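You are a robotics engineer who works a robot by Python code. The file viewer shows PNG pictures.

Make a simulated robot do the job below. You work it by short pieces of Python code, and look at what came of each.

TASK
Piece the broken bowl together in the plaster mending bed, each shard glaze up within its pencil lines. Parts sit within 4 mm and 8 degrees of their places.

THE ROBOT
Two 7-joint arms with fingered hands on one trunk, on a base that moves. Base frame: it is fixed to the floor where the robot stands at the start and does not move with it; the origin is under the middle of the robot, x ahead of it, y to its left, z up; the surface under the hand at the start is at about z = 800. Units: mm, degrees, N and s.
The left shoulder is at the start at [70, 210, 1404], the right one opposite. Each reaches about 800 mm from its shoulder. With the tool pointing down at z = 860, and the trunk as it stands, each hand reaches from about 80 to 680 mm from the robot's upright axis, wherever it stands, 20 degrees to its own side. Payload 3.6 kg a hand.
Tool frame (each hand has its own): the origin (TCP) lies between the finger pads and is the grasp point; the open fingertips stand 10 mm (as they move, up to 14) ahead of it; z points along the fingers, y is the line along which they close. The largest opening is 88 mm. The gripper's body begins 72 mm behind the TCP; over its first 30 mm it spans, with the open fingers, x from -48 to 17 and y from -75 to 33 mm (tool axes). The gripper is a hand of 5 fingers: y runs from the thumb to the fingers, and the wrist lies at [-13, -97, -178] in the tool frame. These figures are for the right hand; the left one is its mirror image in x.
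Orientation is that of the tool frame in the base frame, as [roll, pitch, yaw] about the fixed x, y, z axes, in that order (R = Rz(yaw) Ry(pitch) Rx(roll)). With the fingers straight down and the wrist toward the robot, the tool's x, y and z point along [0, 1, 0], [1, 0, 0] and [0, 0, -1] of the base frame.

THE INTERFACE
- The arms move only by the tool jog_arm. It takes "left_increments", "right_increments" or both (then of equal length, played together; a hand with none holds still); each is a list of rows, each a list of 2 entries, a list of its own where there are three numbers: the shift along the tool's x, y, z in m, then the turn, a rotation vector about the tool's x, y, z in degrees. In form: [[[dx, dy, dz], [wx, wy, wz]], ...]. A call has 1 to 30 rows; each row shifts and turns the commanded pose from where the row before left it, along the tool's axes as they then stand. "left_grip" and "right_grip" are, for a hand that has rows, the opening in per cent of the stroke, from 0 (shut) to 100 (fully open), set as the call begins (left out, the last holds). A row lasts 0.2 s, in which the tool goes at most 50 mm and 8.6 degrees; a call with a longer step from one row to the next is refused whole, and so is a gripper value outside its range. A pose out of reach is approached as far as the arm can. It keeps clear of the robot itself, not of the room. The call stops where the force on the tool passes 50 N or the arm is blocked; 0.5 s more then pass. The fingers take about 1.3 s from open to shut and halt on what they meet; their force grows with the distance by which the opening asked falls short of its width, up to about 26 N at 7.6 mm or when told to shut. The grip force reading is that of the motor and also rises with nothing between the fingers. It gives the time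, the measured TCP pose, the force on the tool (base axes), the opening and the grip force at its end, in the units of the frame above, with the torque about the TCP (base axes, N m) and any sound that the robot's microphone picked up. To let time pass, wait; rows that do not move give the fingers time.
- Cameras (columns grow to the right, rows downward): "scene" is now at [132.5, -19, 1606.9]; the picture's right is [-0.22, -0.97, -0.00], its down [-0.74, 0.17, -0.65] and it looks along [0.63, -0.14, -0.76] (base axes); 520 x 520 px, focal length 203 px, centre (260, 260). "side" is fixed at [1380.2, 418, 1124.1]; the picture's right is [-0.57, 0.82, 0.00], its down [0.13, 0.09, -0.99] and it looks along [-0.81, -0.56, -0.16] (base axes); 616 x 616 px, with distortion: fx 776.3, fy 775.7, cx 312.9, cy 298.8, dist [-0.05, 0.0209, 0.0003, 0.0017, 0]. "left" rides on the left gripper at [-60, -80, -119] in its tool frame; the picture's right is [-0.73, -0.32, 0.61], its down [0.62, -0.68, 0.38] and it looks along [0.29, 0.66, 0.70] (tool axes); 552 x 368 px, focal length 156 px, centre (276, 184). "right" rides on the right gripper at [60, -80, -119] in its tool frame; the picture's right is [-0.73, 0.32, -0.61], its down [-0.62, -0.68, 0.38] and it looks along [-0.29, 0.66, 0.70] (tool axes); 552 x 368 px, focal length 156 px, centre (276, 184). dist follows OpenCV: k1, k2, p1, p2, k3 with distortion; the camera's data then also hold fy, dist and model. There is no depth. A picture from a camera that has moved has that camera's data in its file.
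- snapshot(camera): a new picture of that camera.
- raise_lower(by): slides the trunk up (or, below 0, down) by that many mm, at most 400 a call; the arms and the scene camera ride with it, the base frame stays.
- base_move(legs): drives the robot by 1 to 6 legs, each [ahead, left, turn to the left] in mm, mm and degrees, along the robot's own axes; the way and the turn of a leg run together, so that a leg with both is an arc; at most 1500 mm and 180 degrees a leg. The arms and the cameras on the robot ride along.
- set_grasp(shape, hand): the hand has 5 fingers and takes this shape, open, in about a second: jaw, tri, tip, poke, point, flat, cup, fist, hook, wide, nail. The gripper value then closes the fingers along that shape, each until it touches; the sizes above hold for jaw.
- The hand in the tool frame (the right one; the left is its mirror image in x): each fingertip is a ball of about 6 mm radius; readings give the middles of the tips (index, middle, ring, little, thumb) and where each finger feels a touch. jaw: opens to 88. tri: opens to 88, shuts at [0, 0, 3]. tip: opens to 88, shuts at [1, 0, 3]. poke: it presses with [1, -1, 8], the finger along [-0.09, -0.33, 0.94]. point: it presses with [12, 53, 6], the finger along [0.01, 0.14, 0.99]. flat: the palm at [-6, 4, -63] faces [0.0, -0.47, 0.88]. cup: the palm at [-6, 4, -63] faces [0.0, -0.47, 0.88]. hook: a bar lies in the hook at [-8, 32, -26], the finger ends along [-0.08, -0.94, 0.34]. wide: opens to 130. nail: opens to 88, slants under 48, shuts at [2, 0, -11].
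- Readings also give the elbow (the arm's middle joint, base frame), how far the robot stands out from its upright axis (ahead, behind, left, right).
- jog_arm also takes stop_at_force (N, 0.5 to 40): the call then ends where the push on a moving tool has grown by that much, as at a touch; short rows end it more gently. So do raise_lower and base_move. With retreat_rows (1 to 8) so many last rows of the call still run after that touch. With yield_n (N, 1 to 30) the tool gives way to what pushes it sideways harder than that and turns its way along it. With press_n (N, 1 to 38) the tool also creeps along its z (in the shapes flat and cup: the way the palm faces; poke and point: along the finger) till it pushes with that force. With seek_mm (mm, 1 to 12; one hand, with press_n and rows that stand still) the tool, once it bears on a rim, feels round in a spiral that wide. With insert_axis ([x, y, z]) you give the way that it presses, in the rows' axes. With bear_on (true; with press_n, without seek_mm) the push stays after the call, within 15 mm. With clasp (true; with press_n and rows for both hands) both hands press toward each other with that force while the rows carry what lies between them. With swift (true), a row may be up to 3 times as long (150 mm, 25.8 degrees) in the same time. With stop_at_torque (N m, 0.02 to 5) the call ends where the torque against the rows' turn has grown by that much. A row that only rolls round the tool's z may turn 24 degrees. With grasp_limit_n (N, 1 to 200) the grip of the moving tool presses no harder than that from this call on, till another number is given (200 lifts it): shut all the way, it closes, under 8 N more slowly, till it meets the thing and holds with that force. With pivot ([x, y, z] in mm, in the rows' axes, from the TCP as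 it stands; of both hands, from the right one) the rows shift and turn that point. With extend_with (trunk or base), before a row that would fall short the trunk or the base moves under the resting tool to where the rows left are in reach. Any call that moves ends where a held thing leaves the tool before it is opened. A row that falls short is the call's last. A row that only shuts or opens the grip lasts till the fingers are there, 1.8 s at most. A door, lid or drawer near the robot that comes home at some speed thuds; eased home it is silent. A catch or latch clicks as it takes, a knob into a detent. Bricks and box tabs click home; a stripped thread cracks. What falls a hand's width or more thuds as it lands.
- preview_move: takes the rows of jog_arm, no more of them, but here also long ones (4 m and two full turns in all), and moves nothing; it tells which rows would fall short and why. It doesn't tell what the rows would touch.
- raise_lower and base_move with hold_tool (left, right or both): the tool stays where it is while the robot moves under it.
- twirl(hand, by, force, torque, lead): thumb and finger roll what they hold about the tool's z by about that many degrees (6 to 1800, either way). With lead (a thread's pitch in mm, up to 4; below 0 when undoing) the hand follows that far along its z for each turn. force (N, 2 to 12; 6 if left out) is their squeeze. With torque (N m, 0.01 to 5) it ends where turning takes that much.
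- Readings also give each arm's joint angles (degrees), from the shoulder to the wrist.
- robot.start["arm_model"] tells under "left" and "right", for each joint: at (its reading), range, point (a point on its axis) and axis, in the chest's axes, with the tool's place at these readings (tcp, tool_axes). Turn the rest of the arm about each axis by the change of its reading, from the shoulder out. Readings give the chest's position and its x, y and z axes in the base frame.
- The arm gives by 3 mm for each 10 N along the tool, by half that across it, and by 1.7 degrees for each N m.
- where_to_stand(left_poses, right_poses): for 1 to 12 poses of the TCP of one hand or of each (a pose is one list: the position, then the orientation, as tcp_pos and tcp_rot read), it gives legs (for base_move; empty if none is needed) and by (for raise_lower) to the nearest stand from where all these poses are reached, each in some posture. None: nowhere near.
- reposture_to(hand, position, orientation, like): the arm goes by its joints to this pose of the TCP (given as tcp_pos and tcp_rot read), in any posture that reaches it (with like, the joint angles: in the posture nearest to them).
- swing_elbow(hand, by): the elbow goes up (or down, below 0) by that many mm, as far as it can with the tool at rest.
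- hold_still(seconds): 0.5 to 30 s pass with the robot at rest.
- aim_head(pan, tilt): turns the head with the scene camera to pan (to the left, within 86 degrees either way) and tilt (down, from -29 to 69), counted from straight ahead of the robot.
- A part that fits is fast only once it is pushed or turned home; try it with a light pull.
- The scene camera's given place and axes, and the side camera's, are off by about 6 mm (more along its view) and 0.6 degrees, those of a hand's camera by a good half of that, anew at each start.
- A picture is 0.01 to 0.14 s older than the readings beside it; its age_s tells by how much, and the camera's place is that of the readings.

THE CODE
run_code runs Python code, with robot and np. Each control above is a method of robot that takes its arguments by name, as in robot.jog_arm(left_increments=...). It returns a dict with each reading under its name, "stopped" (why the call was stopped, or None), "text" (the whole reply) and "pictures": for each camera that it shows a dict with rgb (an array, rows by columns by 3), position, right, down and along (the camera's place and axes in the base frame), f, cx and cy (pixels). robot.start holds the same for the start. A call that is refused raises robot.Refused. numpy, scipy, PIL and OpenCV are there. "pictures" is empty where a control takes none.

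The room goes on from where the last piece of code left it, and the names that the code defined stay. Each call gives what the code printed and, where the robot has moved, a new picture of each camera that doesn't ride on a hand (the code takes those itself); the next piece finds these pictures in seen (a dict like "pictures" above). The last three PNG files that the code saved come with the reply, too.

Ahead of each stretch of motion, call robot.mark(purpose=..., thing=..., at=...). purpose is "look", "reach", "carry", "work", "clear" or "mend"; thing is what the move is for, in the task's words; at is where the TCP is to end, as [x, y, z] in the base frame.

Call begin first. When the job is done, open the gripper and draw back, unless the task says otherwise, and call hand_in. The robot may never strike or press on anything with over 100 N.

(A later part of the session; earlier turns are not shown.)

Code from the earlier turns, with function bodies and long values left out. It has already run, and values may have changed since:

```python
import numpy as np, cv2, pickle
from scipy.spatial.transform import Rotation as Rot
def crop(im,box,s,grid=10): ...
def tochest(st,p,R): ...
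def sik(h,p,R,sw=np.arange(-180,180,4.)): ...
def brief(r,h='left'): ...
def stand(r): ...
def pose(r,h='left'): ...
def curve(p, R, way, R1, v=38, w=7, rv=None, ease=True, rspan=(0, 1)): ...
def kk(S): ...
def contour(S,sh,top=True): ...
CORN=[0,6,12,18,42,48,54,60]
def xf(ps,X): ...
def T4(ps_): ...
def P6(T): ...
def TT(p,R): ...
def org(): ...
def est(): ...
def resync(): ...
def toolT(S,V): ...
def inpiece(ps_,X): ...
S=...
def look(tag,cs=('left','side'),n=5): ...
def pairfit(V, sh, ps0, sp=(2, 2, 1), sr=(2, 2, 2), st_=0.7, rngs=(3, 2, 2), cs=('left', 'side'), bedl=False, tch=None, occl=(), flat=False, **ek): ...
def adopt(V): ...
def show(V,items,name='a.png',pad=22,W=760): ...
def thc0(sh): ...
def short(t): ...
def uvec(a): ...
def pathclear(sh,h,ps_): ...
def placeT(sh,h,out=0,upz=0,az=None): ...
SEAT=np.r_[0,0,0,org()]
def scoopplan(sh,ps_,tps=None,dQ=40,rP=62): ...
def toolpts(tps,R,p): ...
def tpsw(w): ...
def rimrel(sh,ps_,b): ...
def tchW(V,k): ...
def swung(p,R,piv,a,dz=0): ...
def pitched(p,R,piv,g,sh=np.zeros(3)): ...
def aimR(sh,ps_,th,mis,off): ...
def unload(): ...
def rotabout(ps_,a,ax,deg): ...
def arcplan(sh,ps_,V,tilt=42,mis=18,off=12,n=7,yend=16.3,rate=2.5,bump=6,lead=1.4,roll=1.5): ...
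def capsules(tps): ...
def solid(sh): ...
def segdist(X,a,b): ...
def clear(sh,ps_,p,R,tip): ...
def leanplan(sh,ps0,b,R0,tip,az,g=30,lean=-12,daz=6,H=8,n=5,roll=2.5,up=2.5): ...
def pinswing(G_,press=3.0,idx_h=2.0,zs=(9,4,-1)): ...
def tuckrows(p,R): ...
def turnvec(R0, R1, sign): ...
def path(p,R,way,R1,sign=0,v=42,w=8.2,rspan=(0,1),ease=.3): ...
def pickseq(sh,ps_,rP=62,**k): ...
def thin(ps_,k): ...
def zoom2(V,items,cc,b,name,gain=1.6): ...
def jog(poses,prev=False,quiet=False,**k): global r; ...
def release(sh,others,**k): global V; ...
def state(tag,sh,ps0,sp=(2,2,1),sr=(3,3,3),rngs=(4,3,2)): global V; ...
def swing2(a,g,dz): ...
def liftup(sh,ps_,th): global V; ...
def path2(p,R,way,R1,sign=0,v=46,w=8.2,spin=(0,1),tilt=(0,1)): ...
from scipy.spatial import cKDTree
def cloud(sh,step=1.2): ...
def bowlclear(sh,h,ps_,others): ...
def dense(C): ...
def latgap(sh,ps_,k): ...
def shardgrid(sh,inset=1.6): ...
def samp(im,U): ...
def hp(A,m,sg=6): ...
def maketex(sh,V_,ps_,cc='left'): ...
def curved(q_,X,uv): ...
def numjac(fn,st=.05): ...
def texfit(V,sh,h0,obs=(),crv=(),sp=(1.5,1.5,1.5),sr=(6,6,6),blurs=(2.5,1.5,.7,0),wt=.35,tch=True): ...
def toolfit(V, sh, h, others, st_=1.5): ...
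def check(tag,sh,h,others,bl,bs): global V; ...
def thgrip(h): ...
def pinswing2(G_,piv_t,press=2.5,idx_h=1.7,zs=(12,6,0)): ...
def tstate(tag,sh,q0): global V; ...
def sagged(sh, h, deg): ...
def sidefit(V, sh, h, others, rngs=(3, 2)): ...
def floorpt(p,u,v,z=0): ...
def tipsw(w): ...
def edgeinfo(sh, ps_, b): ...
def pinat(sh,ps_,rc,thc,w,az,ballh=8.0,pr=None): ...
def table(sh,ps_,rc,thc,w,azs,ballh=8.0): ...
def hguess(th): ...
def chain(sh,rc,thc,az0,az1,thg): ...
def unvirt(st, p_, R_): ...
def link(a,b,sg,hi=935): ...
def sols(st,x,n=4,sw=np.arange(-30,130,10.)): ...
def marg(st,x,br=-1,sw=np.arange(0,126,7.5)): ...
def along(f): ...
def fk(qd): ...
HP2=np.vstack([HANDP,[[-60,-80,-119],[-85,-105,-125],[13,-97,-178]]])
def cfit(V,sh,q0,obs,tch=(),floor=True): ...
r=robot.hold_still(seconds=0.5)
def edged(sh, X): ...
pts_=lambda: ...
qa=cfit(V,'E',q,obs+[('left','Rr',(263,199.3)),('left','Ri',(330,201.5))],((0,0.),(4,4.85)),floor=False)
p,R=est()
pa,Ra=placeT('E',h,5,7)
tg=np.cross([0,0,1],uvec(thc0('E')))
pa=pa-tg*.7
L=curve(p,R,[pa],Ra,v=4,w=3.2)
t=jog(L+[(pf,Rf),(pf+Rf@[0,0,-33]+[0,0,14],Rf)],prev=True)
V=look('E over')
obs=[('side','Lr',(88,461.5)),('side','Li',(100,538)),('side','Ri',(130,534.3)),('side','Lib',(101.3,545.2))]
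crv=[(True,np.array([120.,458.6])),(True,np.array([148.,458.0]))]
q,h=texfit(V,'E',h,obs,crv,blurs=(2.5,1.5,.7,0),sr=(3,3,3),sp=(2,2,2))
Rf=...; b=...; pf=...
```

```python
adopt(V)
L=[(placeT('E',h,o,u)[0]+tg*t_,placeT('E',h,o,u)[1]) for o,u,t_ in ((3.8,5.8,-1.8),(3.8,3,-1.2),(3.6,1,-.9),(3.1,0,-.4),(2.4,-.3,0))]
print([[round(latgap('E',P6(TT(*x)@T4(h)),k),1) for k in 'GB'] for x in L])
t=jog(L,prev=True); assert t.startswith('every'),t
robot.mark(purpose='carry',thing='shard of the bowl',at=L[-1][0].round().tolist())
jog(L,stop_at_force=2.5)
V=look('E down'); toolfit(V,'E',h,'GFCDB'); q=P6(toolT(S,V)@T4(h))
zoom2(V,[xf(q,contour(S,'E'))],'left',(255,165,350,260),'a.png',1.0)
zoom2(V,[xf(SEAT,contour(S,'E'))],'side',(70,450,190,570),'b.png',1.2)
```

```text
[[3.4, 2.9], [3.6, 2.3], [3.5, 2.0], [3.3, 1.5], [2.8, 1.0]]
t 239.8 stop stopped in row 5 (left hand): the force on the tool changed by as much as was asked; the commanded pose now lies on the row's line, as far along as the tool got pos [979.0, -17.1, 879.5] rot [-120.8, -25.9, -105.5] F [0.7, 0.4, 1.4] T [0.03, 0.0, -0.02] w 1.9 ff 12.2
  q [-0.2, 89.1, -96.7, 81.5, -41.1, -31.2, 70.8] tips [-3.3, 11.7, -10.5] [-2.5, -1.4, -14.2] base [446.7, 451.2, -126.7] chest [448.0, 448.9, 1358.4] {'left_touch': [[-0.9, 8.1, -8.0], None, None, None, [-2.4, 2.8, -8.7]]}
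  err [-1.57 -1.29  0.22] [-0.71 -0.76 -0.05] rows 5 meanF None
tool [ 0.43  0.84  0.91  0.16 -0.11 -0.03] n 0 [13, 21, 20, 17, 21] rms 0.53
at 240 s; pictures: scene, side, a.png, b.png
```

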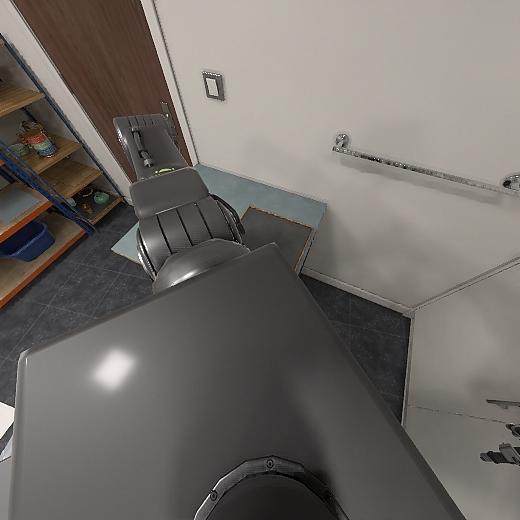

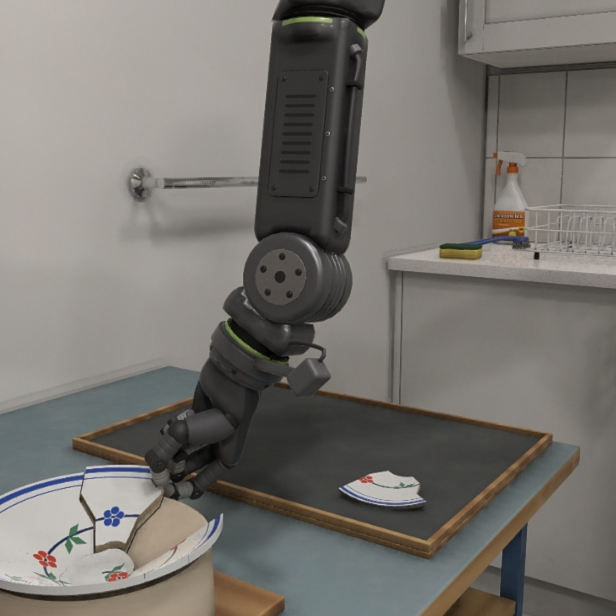

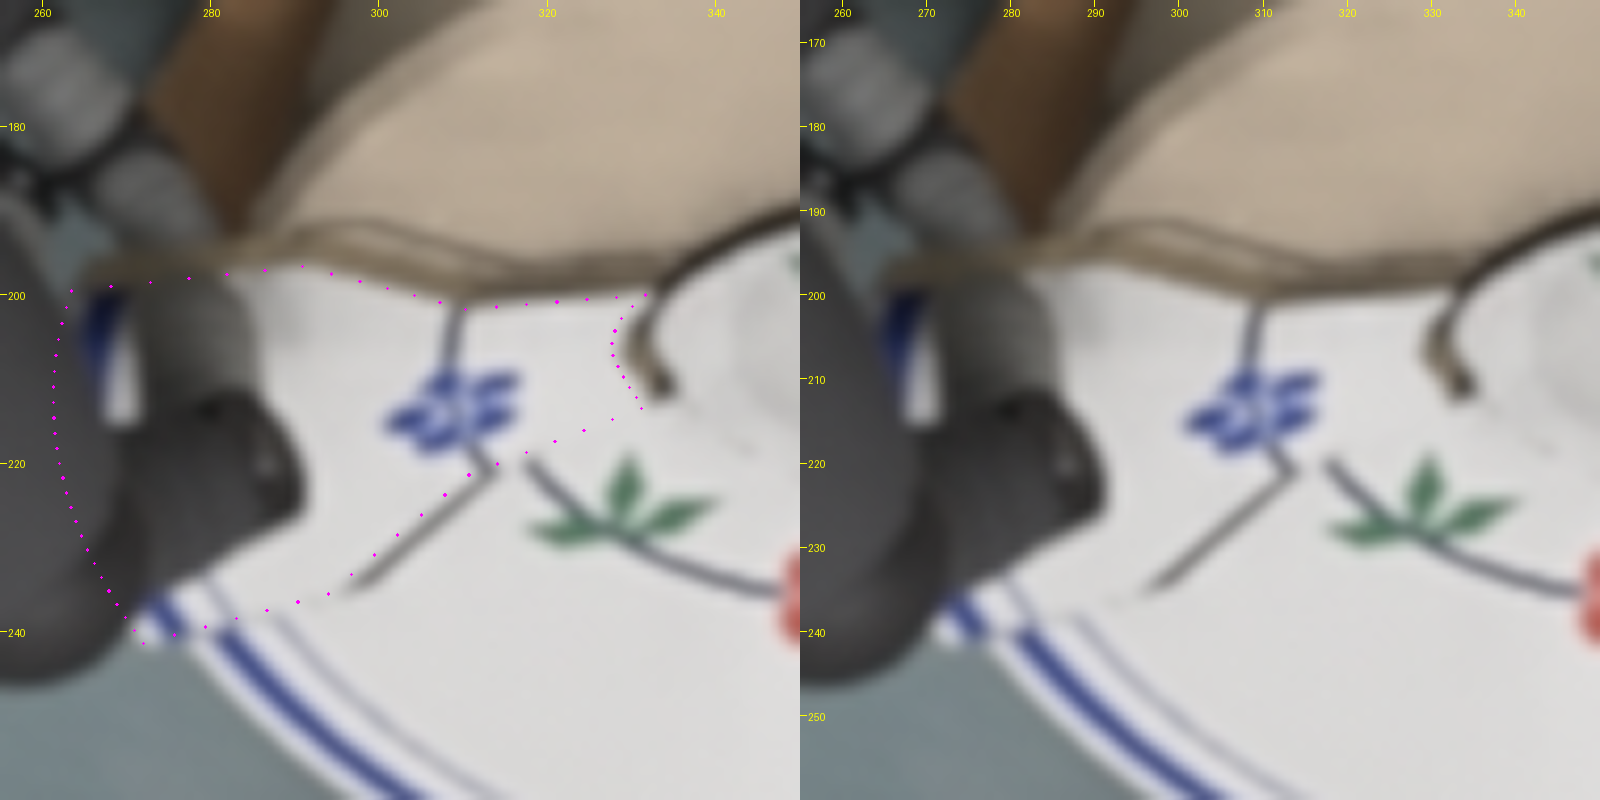

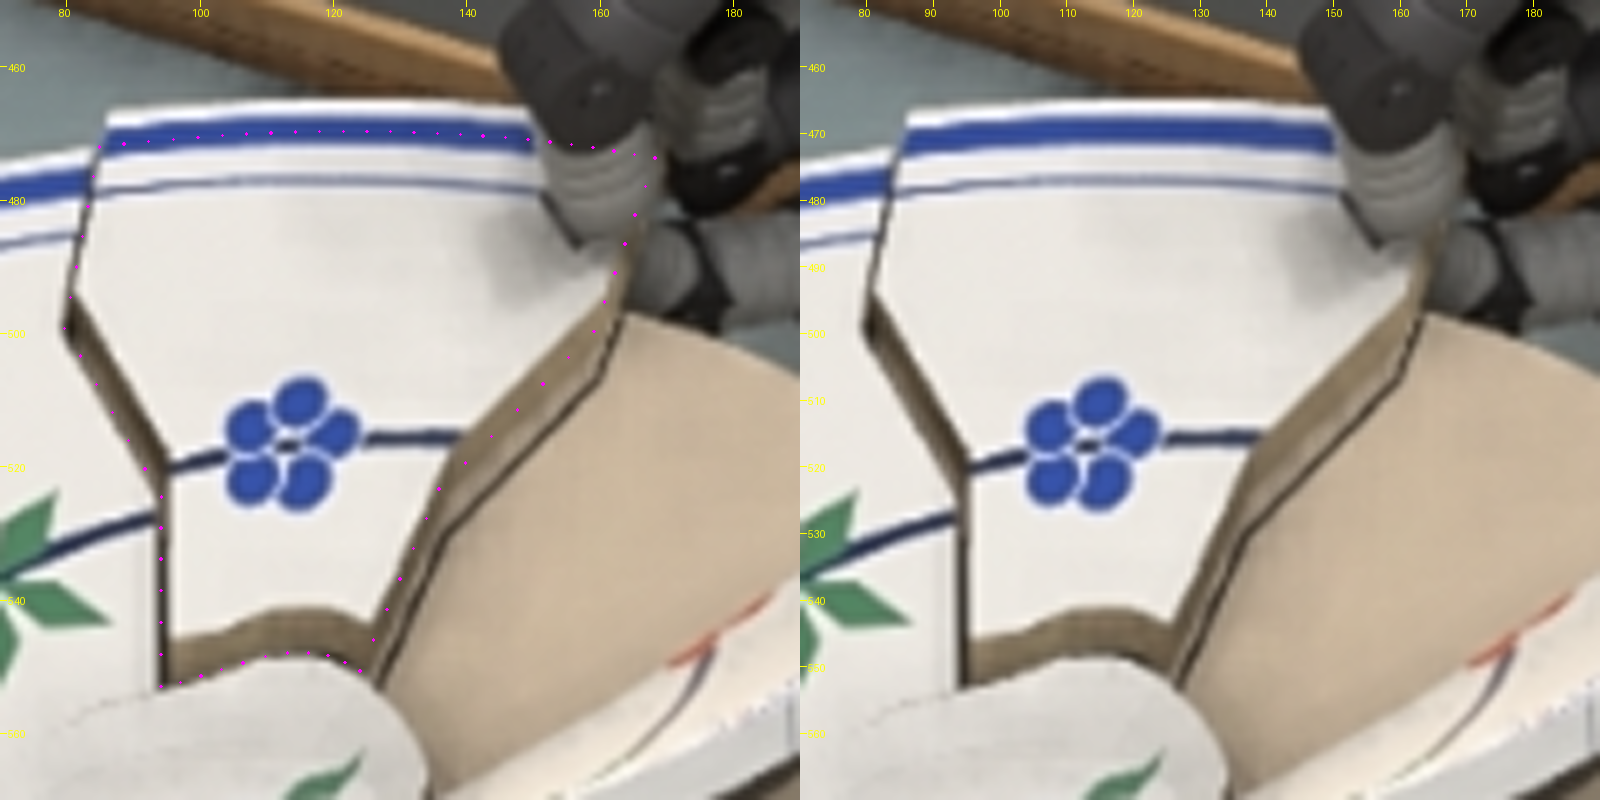

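```python
obs=[('side','Lr',(86.2,466.6)),('side','Li',(95.3,546)),('side','Ri',(125.6,543.6))]
crv=[(True,np.array([120.,464.6])),(True,np.array([147.,465.6]))]
q,h=texfit(V,'E',h,obs,crv,blurs=(1.5,.7,0),sr=(3,3,3),sp=(2,2,2)); print({k:round(latgap('E',q,k),1) for k in 'GB'})
Cb=xf(q,contour(S,'E',False))-org(); print('underside over the cone at the corners',(Cb[:,2]-(np.hypot(Cb[:,0],Cb[:,1])-20)*kk(S))[CORN].round(1))
T=toolT(S,V)
for nm,t_ in (('ball',[-2.8,11.7,-10.3]),('DIP',[-2.8,25.5,-16])):
    b=T[:3,3]+T[:3,:3]@np.array(t_)-org(); print(nm,np.hypot(b[0],b[1]).round(1),(b[2]+org()[2]).round(1),round(np.hypot(np.hypot(b[0],b[1])-80.3,b[2]+org()[2]-871),1))
print(T[:3,:3].round(2), uvec(193))
```

```text
texfit inhand [ 0.37 -0.75 -0.39  0.05 -0.67  0.36] rms 0.42 obs [array([0.6, 0.2]), array([0.6, 0.4]), array([0.1, 0.7])] touch [[194.7, 12.2, 0.0], [193.3, 13.3, 5.1]]
  to seat: radial 3.1 tang -0.7 over-surface 1.3 turn [ 0.07 -0.94  0.25]
{'G': 2.9, 'B': 1.8}
underside over the cone at the corners [1.9 1.4 1.  0.5 1.5 2.  2.  2.4]
ball 85.3 874.7 6.2
DIP 97.7 866.6 17.9
[[-0.24 -0.59  0.77]
 [-0.87 -0.22 -0.45]
 [ 0.43 -0.77 -0.46]] [-0.97 -0.22  0.  ]
at 240 s; pictures: none, as the robot has not moved
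```

```python
adopt(V); p,R=est(); ret=[(p,R),(p,R)]+[(p+R@np.array([0,0,-d])+[0,0,u_],R) for d,u_ in ((5,0),(14,0),(24,1))]
t=jog(ret,prev=True); assert t.startswith('every'),t
robot.mark(purpose='clear',thing='shard of the bowl',at=ret[-1][0].round().tolist())
jog(ret,left_grip=30,grasp_limit_n=200)
V=look('E released')
zoom2(V,[xf(SEAT,contour(S,'E'))],'side',(70,450,190,570),'b.png',1.2)
crop(V['left']['rgb'],(260,140,460,290),7).save('a.png')
```

```text
t 242.2 stop None pos [959.6, -5.9, 891.5] rot [-120.8, -25.9, -105.5] F [-0.3, 0.5, -0.5] T [0.03, 0.0, -0.03] w 25.9 ff 0.0
  q [-0.1, 92.2, -96.2, 89.4, -36.2, -34.5, 64.5] tips [-0.7, 18.9, -10.3] [-1.2, -20.1, -11.4] base [446.7, 451.2, -126.7] chest [447.9, 448.7, 1358.4] {}
  err [-1.28 -0.77 -0.76] [-0.12  0.11  0.07] rows 5 meanF None
at 242 s; pictures: scene, side, b.png, a.png
```

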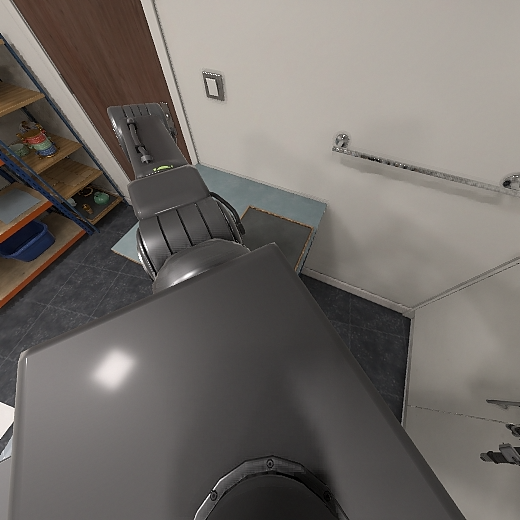

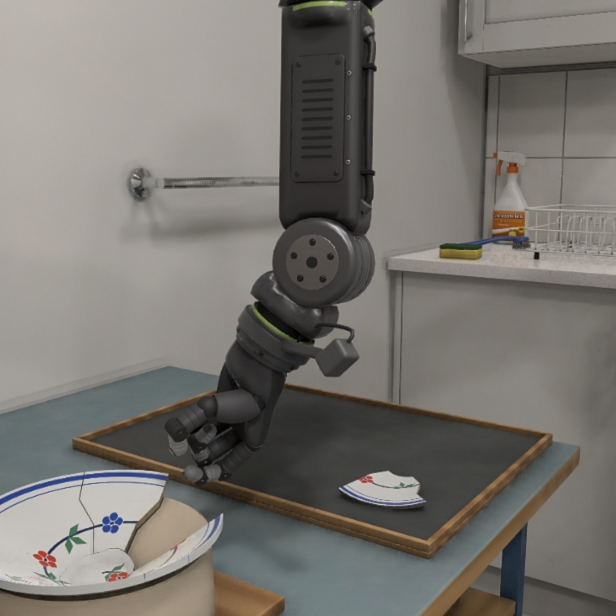

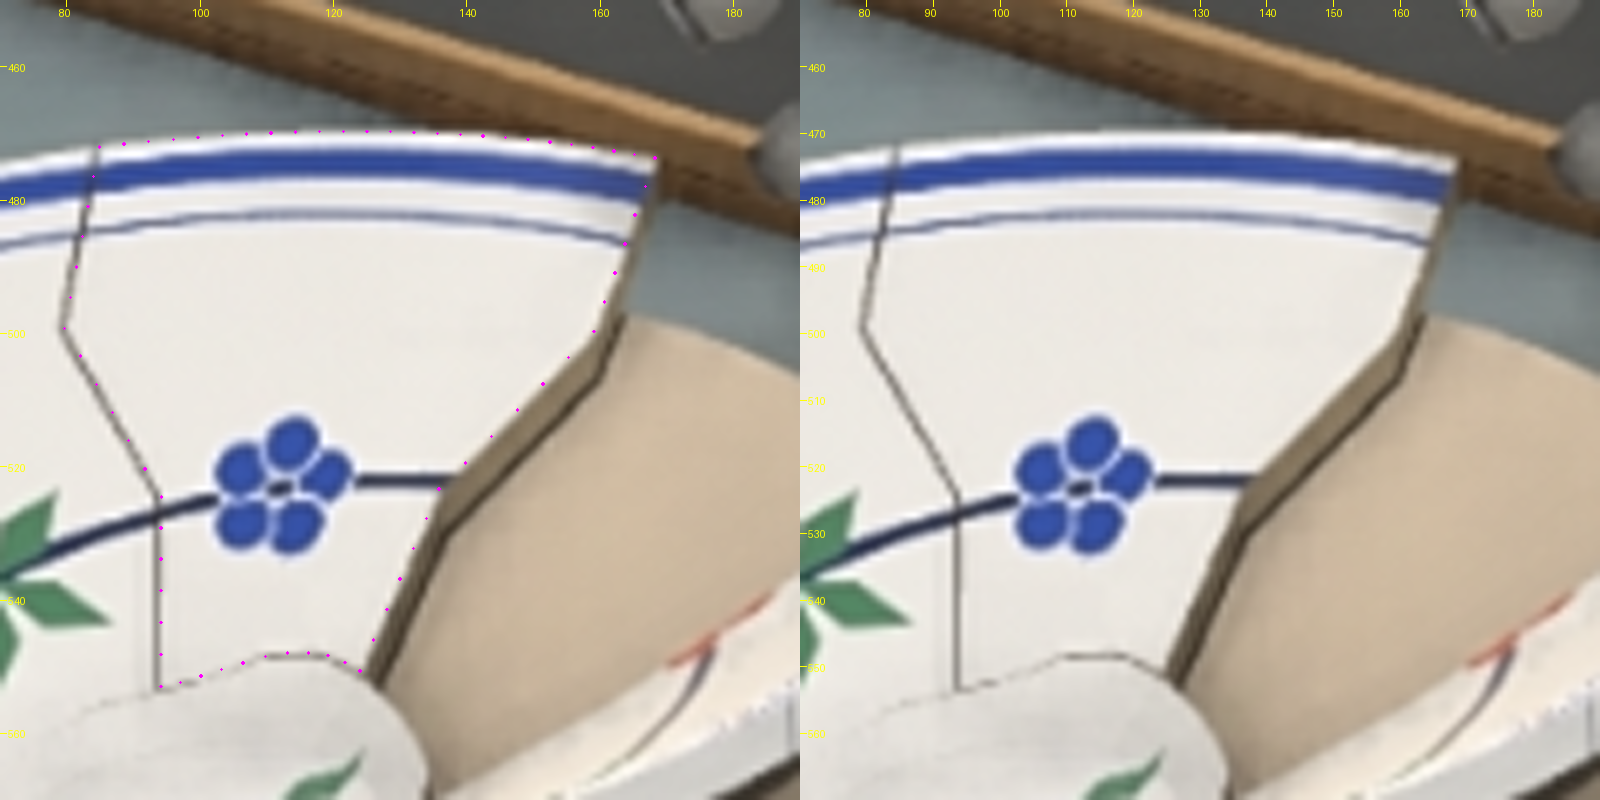

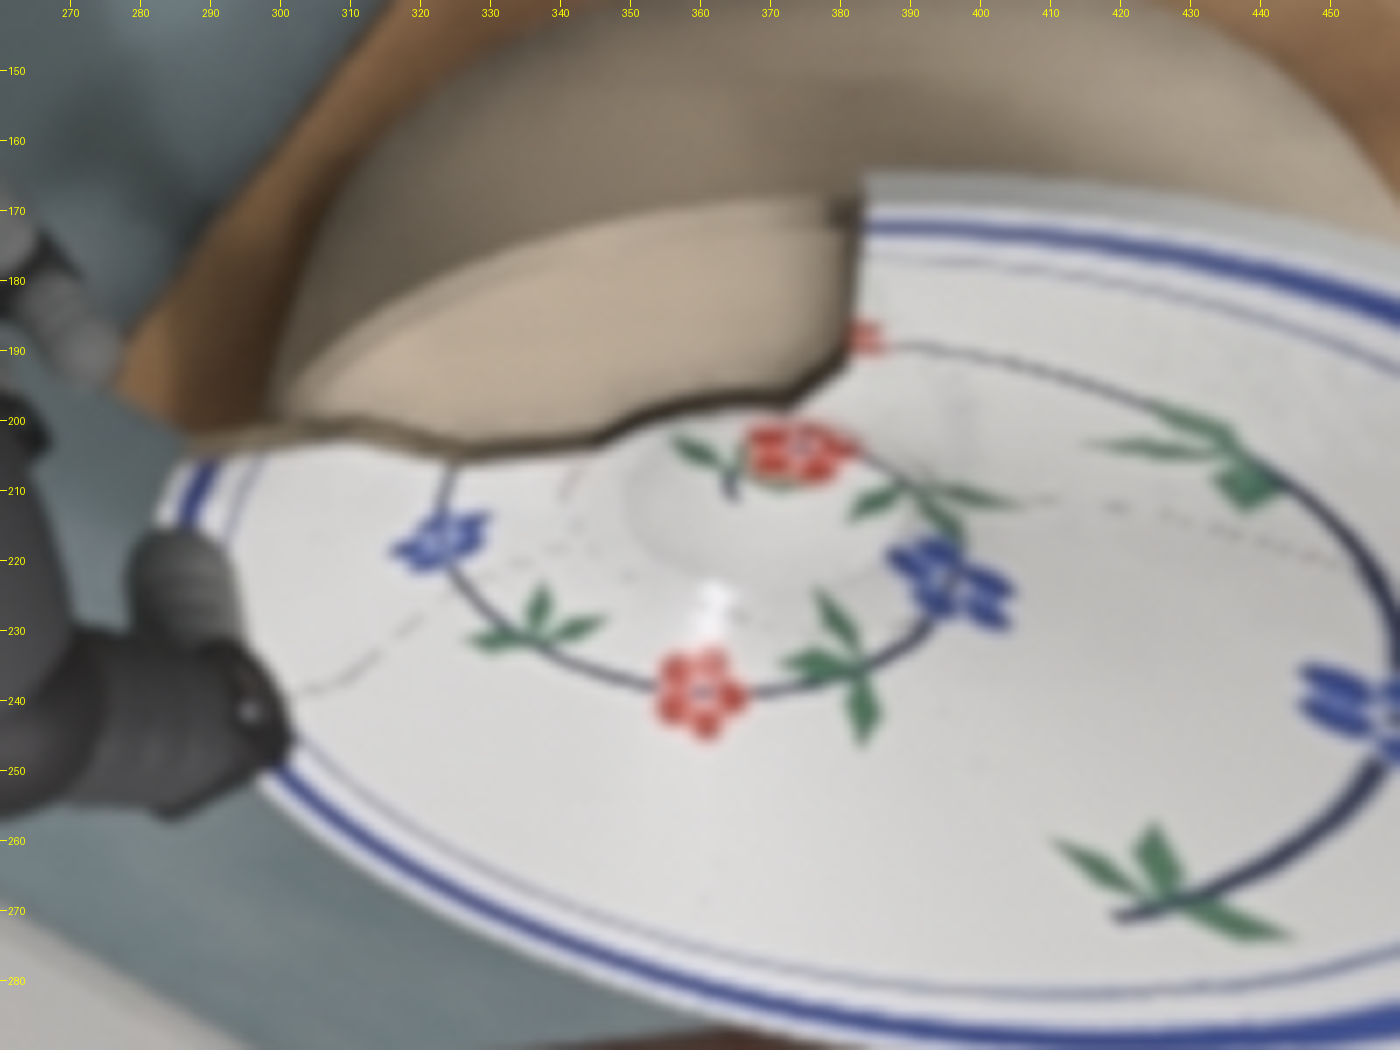

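```python
S['bE']=np.array(SEAT).copy(); hE=h.copy()
pkA,plA=chain('A',64,183.5,-43,-57,143); p,R=est()
for s1 in (1,-1):
    L=path(p,R,[p+[-35,8,12],pkA[0][0]+[25,-10,55],pkA[0][0]],pkA[0][1],sign=s1,rspan=(0,.92))
    c1=thin(L,4)+pkA[1:]; t=short(jog(c1,prev=True)); print('reach',s1,len(L),round(np.degrees(turnvec(R,pkA[0][1],s1)[0])),t)
    if t!='ok': continue
    for s2 in (1,-1):
        c2=c1+link(pkA[-1],plA[0],s2)+plA[1:]
        try: t=short(jog(c2,prev=True))
        except Exception as e: t=str(e)[:100]
        print('      carry',s2,round(np.degrees(turnvec(pkA[-1][1],plA[0][1],s2)[0])),t)
st=stand(r)
for nm,x in (('A hover',pkA[0]),('A lift',pkA[-1]),('A place',plA[1])):
    print(nm); sols(st,x,sw=np.arange(15,160,15.))
```

```text
reach 1 22 138 row 9, 11 (row 9: joint 1, 7 at its end; short by 5.0 mm and 6.0 degrees; another posture of the arm reaches the last pose; with extend_with the robot
reach -1 33 -222 row 6, 7, 8, 9, 10, 11, 12, 13, 14 (row 6: joint 1, 5 at its end; short by 35.0 mm and 28.0 degrees; another posture of the arm reaches the last pose;
A hover
    [-17, -22, 65, 110, -5, -50, 21, 15] 1
    [-28, -16, 52, 110, -7, -51, 37, 30] 7
    [-37, -8, 42, 110, -9, -53, 53, 45] 15
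    [-44, 2, 32, 110, -9, -55, 68, 60] 22
    [-50, 12, 24, 110, -10, -57, 83, 75] 16
    [-54, 23, 16, 110, -9, -59, 98, 90] 12
    [-57, 35, 8, 110, -8, -61, 112, 105] 9
    [-58, 47, 0, 110, -7, -62, 126, 120] 8
    [-56, 59, -10, 110, -5, -63, 140, 135] 10
    [-47, 70, -28, 110, -2, -64, 154, 150] 17
A lift
    [-43, 11, 51, 107, -134, 73, -139, 60] 8
    [-43, 11, 51, 107, 46, -73, 41, 60] 8
    [-52, 19, 44, 107, -129, 64, -130, 75] 14
    [-52, 19, 44, 107, 51, -64, 50, 75] 14
    [-61, 28, 38, 107, 56, -54, 58, 90] 5
    [-61, 28, 38, 107, -124, 54, -122, 90] 5
A place
    [-14, 11, 103, 74, 43, -76, 142, 15] 5
    [-14, 11, 103, 74, -137, 76, -38, 15] 5
    [-23, 10, 92, 74, -127, 69, -31, 30] 12
    [-23, 10, 92, 74, 53, -69, 149, 30] 12
    [-32, 10, 81, 74, 62, -62, 154, 45] 18
    [-32, 10, 81, 74, -118, 62, -26, 45] 19
    [-41, 12, 71, 74, -108, 53, -22, 60] 25
    [-41, 12, 71, 74, 72, -53, 158, 60] 14
    [-49, 16, 61, 74, -98, 44, -19, 75] 17
    [-49, 16, 61, 74, 82, -44, 161, 75] 11
    [-57, 21, 51, 74, 93, -35, 162, 90] 9
    [-57, 21, 51, 74, -87, 35, -18, 90] 9
    [-64, 27, 42, 74, -72, 26, -21, 105] 2
    [-64, 27, 42, 74, 108, -26, 159, 105] 2
    [110, 146, -147, 74, 131, -18, 146, 120] 0
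    [110, 146, -147, 74, -49, 18, -34, 120] 0
at 242 s; pictures: scene, side
```

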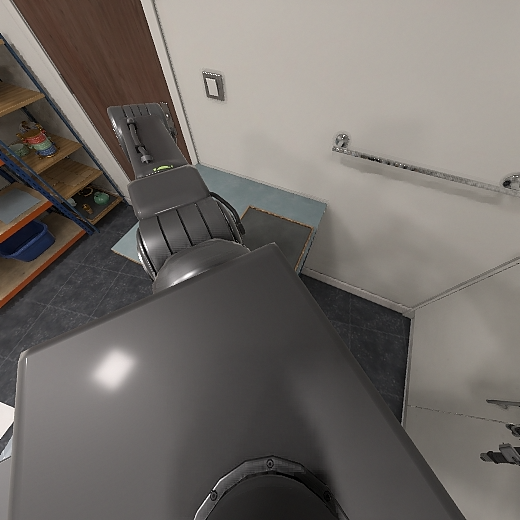

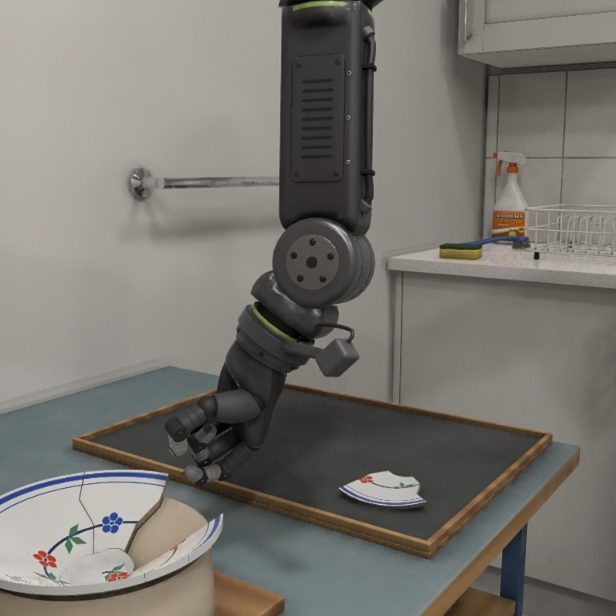

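```python
for spin,tilt in (((0.4,1),(0,.5)),((0,.7),(.4,1)),((.3,1),(0,1)),((.5,1),(0.1,.7))):
    L=path2(p,R,[p+[-35,8,12],pkA[0][0]+[25,-10,55],pkA[0][0]],pkA[0][1],sign=1,spin=spin,tilt=tilt)
    print(spin,tilt,len(L),jog(thin(L,2)+pkA[1:],prev=True).split('left fingertips')[0][:260])
q_now=np.array(r['left_joint angles']); xh=(pkA[0][0]+[0,0,65],pkA[0][1]); tr=cKDTree(np.vstack([xf(S['b'+k],cloud(k)) for k in 'FCDBE']))
q_,m=sik('left',*tochest(st,*xh),np.array([60.,75]))
for qq,mm in zip(q_,m):
    if mm>0 and qq[5]<0:
        Ts=[fk(q_now+(qq[:7]-q_now)*f) for f in np.linspace(0,1,13)]
        print(qq[:8].round()); print('  tcp',[T[:3,3].round().astype(int).tolist() for T in Ts]); print('  low',[round((T[:3,3]+HP2@T[:3,:3].T)[:,2].min()) for T in Ts],'bowl',[round(tr.query(T[:3,3]+HP2@T[:3,:3].T)[0].min()) for T in Ts])
```

```text
(0.4, 1) (0, 0.5) 31 left hand would fall short: row 8, 9, 10, 11, 19, 21 (row 8: joint 1, 7 at its end (1 is at the shoulder); short by 23.0 mm and 15.0 degrees; another posture of the arm reaches the last pose; with extend_with the robot looks for a place from which the rows are
(0, 0.7) (0.4, 1) 29 left hand would fall short: row 18, 20 (row 18: joint 1, 7 at its end (1 is at the shoulder); short by 5.0 mm and 6.0 degrees; another posture of the arm reaches the last pose; with extend_with the robot looks for a place from which the rows are in reach)

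(0.3, 1) (0, 1) 28 left hand would fall short: row 17, 19 (row 17: joint 1, 7 at its end (1 is at the shoulder); short by 4.0 mm and 6.0 degrees; another posture of the arm reaches the last pose; with extend_with the robot looks for a place from which the rows are in reach)

(0.5, 1) (0.1, 0.7) 38 left hand would fall short: row 22, 24 (row 22: joint 1, 7 at its end (1 is at the shoulder); short by 5.0 mm and 6.0 degrees; another posture of the arm reaches the last pose; with extend_with the robot looks for a place from which the rows are in reach)

[-49.   1.  36. 123.  -4. -64.  64.  60.]
  tcp [[960, -3, 891], [864, 1, 835], [771, 12, 799], [687, 23, 782], [617, 30, 780], [565, 30, 789], [535, 25, 804], [526, 16, 821], [539, 8, 836], [573, 5, 848], [624, 12, 860], [686, 34, 873], [754, 73, 890]]
  low [877, 829, 798, 786, 788, 798, 814, 831, 847, 859, 871, 883, 901] bowl [17, 97, 195, 280, 345, 386, 407, 408, 390, 349, 294, 234, 184]
[-56.  12.  29. 123.  -3. -65.  79.  75.]
  tcp [[960, -3, 891], [876, 4, 840], [795, 18, 805], [722, 33, 786], [659, 45, 779], [612, 51, 782], [581, 52, 792], [568, 48, 804], [574, 43, 819], [598, 39, 833], [639, 40, 848], [692, 51, 867], [754, 73, 890]]
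  low [877, 834, 803, 788, 785, 790, 801, 814, 829, 843, 859, 877, 901] bowl [17, 86, 173, 250, 307, 345, 367, 372, 358, 326, 281, 231, 184]
at 242 s; pictures: scene, side
```

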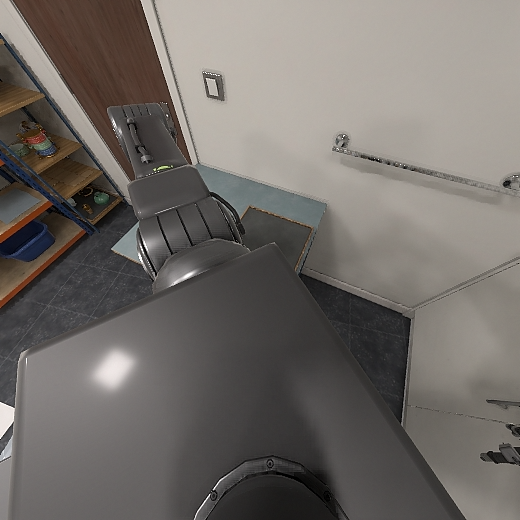

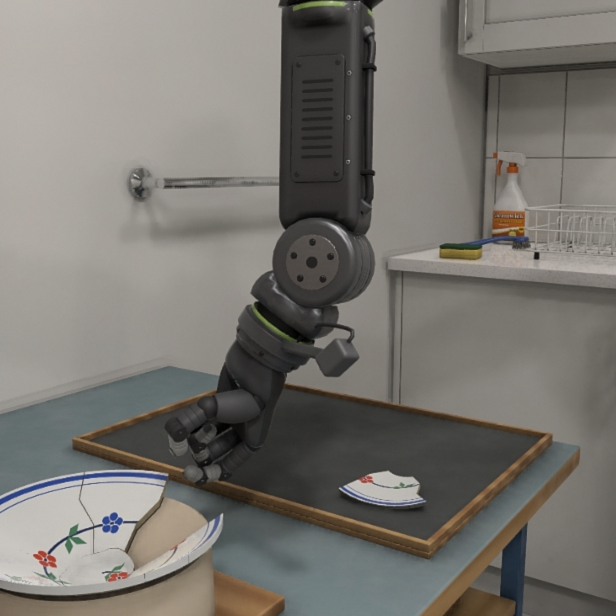

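```python
p1,R1,g,pr,Pw=pinat('A',S['pA'],64,183.5,53.4,-43)
L=path(p,R,[p+[-35,8,12],p1+[25,-10,70],p1+[0,0,20]],R1,sign=1,rspan=(0,.92))
print(len(L),[round(tr.query(x[0]+np.vstack([HP2,[[0,34,-6],[0,45,-16],[0,-35,-6]]])@x[1].T)[0].min()) for x in L[:8]])
t=jog(L,prev=True); assert t.startswith('every'),t
robot.mark(purpose='reach',thing='shard of the bowl',at=L[-1][0].round().tolist())
jog(L,left_grip=60.5,grasp_limit_n=200); print(r['left_elbow'])
print(short(jog(pkA[1:],prev=True)))
q_,m=sik('left',*tochest(stand(r),*pose(r)),np.arange(45,160,15.))
for qq,mm in zip(q_,m):
    if mm>0 and qq[5]<0: print(qq[:8].round(),round(mm),'elbow z',round(qq[10]+stand(r)[3]))
```

```text
22 [21, 28, 36, 45, 55, 65, 77, 91]
t 247.4 stop None pos [756.4, 72.5, 827.8] rot [-177.6, 0.1, 47.2] F [0.8, -0.1, 0.1] T [0.02, -0.03, -0.01] w 54.0 ff 0.0
  q [1.8, 79.6, -87.5, 109.9, -0.6, -64.6, 172.5] tips [0.1, 32.7, -6.8] [0.5, -33.4, -8.1] base [446.7, 451.2, -126.7] chest [446.8, 447.7, 1359.5] {}
  err [ 1.35  0.74 -1.38] [-0.15 -0.01  0.2 ] rows 22 meanF None
[813.0, 87.1, 1274.5]
ok
[-37.  -9.  42. 110.  -8. -52.  52.  45.] 14 elbow z 1102
[-44.   1.  33. 110.  -9. -54.  67.  60.] 22 elbow z 1123
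[-50.  11.  24. 110.  -9. -56.  82.  75.] 16 elbow z 1148
[-54.  23.  17. 110.  -9. -58.  97.  90.] 12 elbow z 1174
[-58.  34.   9. 110.  -8. -60. 112. 105.] 8 elbow z 1200
[-59.  46.   1. 110.  -7. -62. 126. 120.] 7 elbow z 1225
[-58.  58.  -9. 110.  -5. -63. 140. 135.] 8 elbow z 1246
[-49.  70. -26. 110.  -3. -64. 154. 150.] 17 elbow z 1262
at 247 s; pictures: scene, side
```

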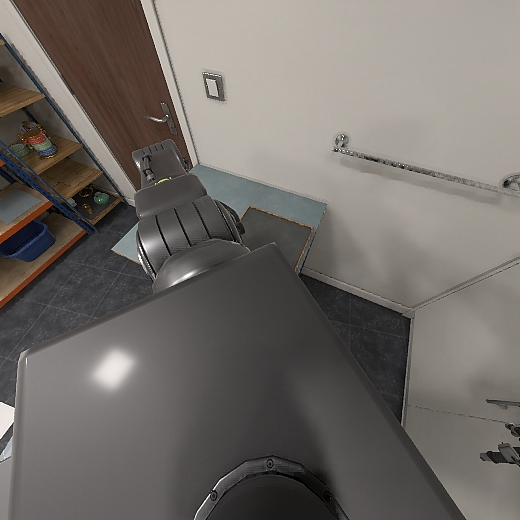

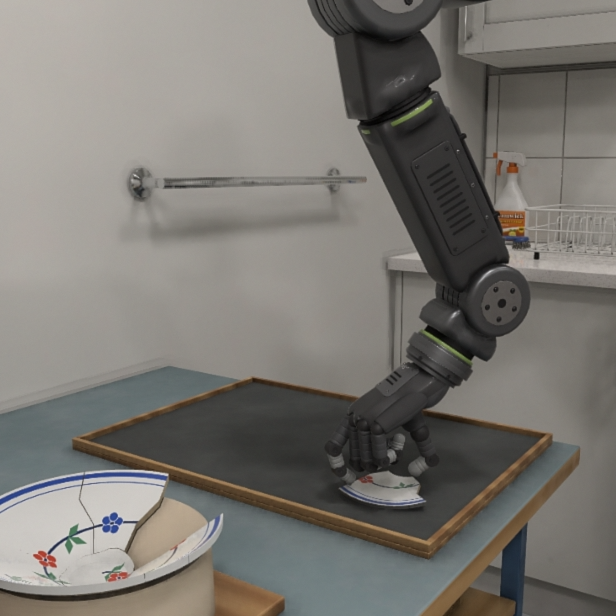

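```python
V=look('A hover'); q=pairfit(V,'A',S['pA'],flat=True,st_=1.5,rngs=(4,3,2)); show(V,[xf(q,contour(S,'A'))]); print(q,S['pA'])
st=stand(r)
for nm,x in (('A pin',pkA[1]),('A lean mid',pkA[2]),('A lean',pkA[3]),('A lift',pkA[-1]),('A place',plA[1])):
    print(nm); q_,m=sik('left',*tochest(st,*x),np.arange(45,230,15.))
    for i in np.argsort(q_[:,7]):
        if m[i]>-4 and q_[i,5]<0: print('   ',q_[i,:8].round().astype(int).tolist(),round(m[i]))
for s2 in (1,-1): print(s2,short(jog(pkA[1:]+link(pkA[-1],plA[0],s2)+plA[1:],prev=True)))
```

```text
fit A shift [-0.09 -0.08 -0.07] turn [ 0.06  0.06 -0.05] tool [-0.36  0.15 -0.46 -0.   -0.01  0.  ] n [39, 48]  rms 0.21
[ -0.74   0.07  -2.5  673.77  56.04 819.52] [ -0.74   0.06  -2.5  673.86  56.07 819.54]
A pin
    [-35, -10, 45, 104, 1, -42, 31, 45] 13
    [-42, -1, 35, 104, -3, -42, 49, 60] 22
    [-48, 9, 26, 104, -7, -44, 66, 75] 18
    [-53, 20, 17, 104, -11, -45, 83, 90] 13
    [-56, 31, 9, 104, -13, -48, 100, 105] 10
    [-57, 43, 0, 104, -14, -51, 115, 120] 9
    [-55, 54, -10, 104, -14, -54, 130, 135] 11
    [-48, 65, -26, 104, -14, -57, 144, 150] 18
    [-26, 74, -56, 104, -12, -59, 158, 165] 14
    [154, 106, 124, 104, -12, -59, 158, 165] 14
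    [19, 76, -109, 104, -10, -62, 172, 180] 0
    [48, 68, -147, 104, -7, -64, -175, 195] -3
A lean mid
    [-34, -4, 49, 106, 18, -61, 26, 45] 19
    [-42, 5, 39, 106, 20, -57, 40, 60] 24
    [-49, 14, 31, 106, 21, -53, 53, 75] 17
    [-55, 24, 24, 106, 20, -49, 68, 90] 11
    [-59, 35, 16, 106, 18, -45, 84, 105] 7
    [-63, 47, 9, 106, 14, -41, 101, 120] 3
    [-65, 58, 1, 106, 9, -39, 120, 135] 1
    [-63, 70, -10, 106, 2, -38, 139, 150] 3
    [-44, 81, -38, 106, -5, -38, 159, 165] 13
    [136, 99, 142, 106, -5, -38, 159, 165] 5
A lean
    [-32, 1, 56, 100, 36, -74, 28, 45] 7
    [-41, 8, 46, 100, 43, -66, 38, 60] 15
    [-48, 17, 38, 100, 47, -58, 47, 75] 18
    [-55, 26, 31, 100, 51, -49, 57, 90] 11
    [-61, 36, 24, 100, 53, -40, 67, 105] 5
    [-66, 46, 17, 100, 52, -30, 80, 120] 0
    [28, 87, -118, 100, -42, -19, -143, 180] 29
A lift
    [-34, 4, 59, 107, 39, -82, 32, 45] -1
    [-43, 11, 51, 107, 46, -73, 41, 60] 8
    [-52, 19, 44, 107, 51, -64, 50, 75] 14
    [-61, 28, 38, 107, 56, -54, 58, 90] 5
    [111, 143, -147, 107, 58, -44, 67, 105] 0
    [-69, 37, 33, 107, 58, -44, 67, 105] -3
    [103, 133, -151, 107, 59, -33, 77, 120] -4
    [-11, 97, -79, 107, -48, -17, -136, 180] 36
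    [169, 83, 101, 107, -48, -17, -136, 180] 1
    [115, 75, 145, 107, -58, -27, -117, 195] 2
    [-65, 105, -35, 107, -58, -27, -117, 195] 1
A place
    [-32, 10, 82, 74, 62, -61, 154, 45] 18
    [-41, 12, 71, 74, 72, -53, 158, 60] 14
    [-49, 16, 61, 74, 82, -44, 161, 75] 11
    [-57, 21, 51, 74, 94, -35, 161, 90] 9
    [-64, 27, 42, 74, 108, -26, 158, 105] 2
    [110, 146, -147, 74, 132, -18, 146, 120] 0
    [-70, 34, 33, 74, 132, -18, 146, 120] -4
    [142, 99, 105, 74, -75, -51, 60, 210] 28
    [-38, 81, -75, 74, -75, -51, 60, 210] 28
    [13, 79, -137, 74, -65, -59, 64, 225] 10
1 ok
-1 row 9, 10, 11 (row 9: joint 1, 7 at its end; short by 7.0 mm and 7.0 degrees; another posture of the arm reaches the last pose; with extend_with the r
at 247 s; pictures: scene, side, a.png
```

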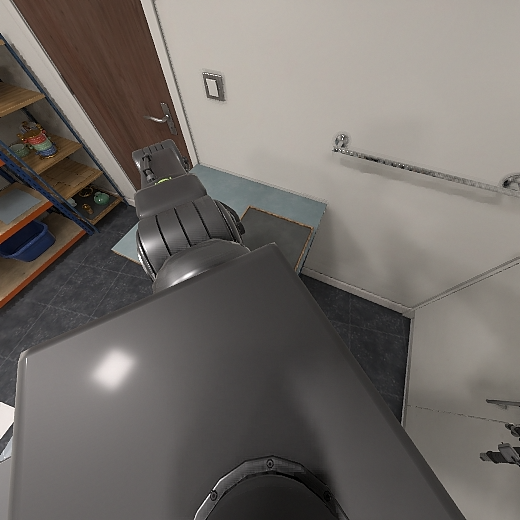

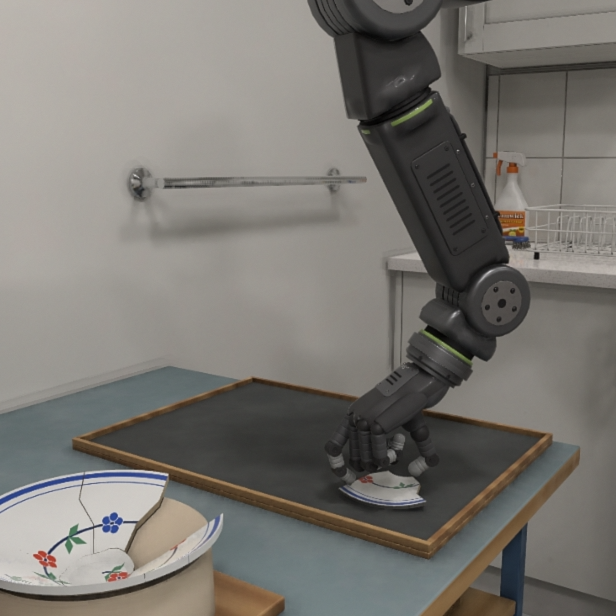

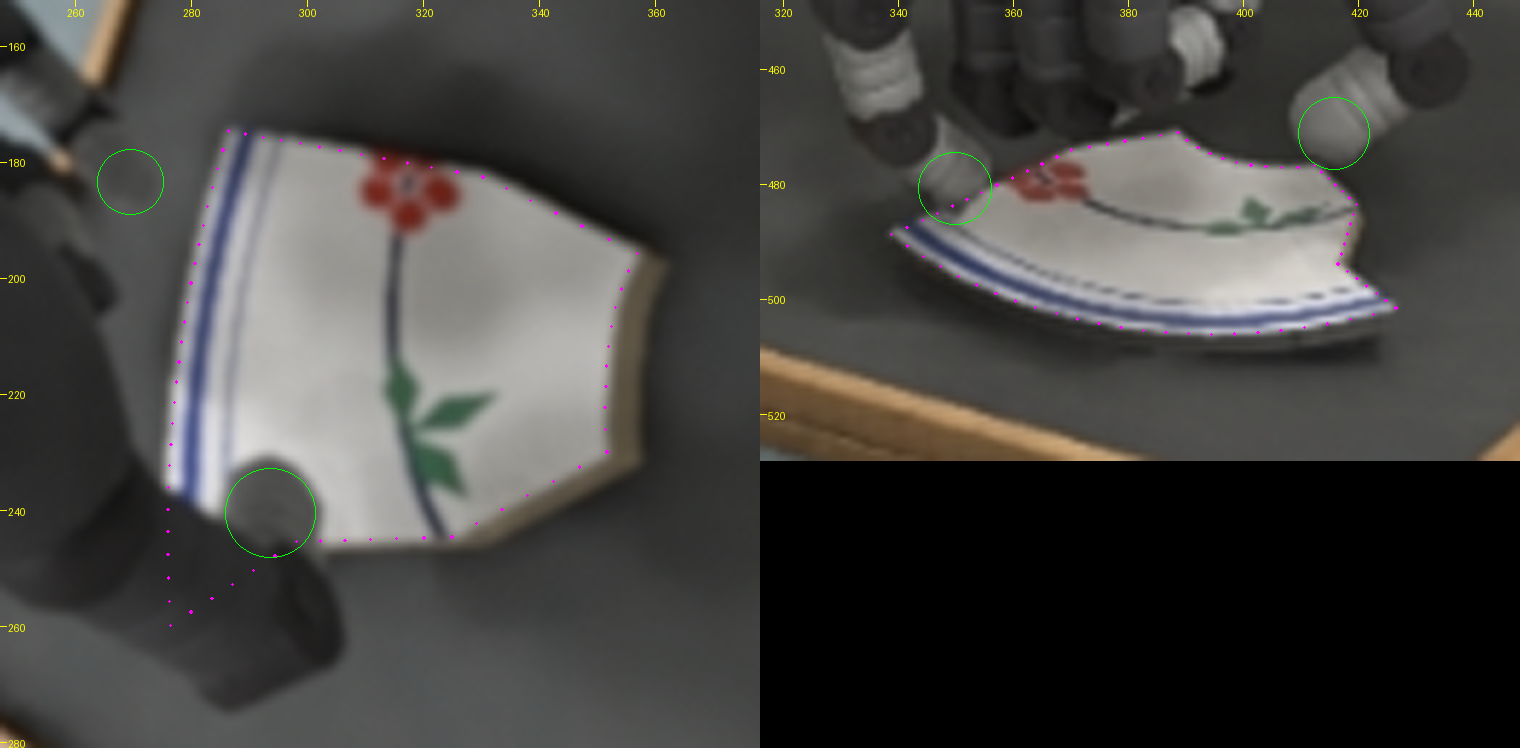

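```python
S['pA']=q.copy(); maketex('A',V,q)
robot.mark(purpose='reach',thing='shard of the bowl',at=p1.round().tolist())
r=robot.swing_elbow(hand='left',by=-142); brief(r); print(r['left_elbow'],r['text'][:200]); resync()
V=look('A hover2'); q=pairfit(V,'A',S['pA'],flat=True,st_=1.5,sp=(1,1,1),rngs=(4,3,2)); show(V,[xf(q,contour(S,'A'))]); print(q,S['pA'])
for s2 in (1,-1): print(s2,short(jog(pkA[1:]+link(pkA[-1],plA[0],s2)+plA[1:],prev=True)))
```

```text
t 250.0 stop None pos [755.5, 73.1, 827.9] rot [-177.6, 0.2, 47.0] F [0.5, -0.3, 0.0] T [-0.04, -0.01, -0.01] w 54.0 ff 0.0
  q [-55.6, 24.6, 16.0, 110.4, -8.8, -58.5, 99.2] tips [0.1, 32.7, -6.8] [0.5, -33.4, -8.1] base [446.7, 451.1, -126.7] chest [447.5, 449.7, 1358.1] {}
[810.0, 358.7, 1178.7] time: 250.0
left_tcp_pos: [755.5, 73.1, 827.9]
left_tcp_rot: [-177.6, 0.2, 47.0]
left_contact_force: [0.5, -0.3, 0.0]
left_wrist_torque: [-0.04, -0.01, -0.01]
left_gripper_width: 54.0
left_finger_forc
fit A shift [-0.14 -0.07 -0.05] turn [ 0.02  0.04 -0.01] tool [ 0.5   0.26  0.42 -0.   -0.01 -0.  ] n [39, 49]  rms 0.22
[ -0.74   0.07  -2.5  673.64  55.98 819.51] [ -0.74   0.07  -2.5  673.77  56.04 819.52]
1 ok
-1 row 9, 10, 11 (row 9: joint 1, 7 at its end; short by 7.0 mm and 7.0 degrees; another posture of the arm reaches the last pose; with extend_with the r
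at 250 s; pictures: scene, side, a.png
```

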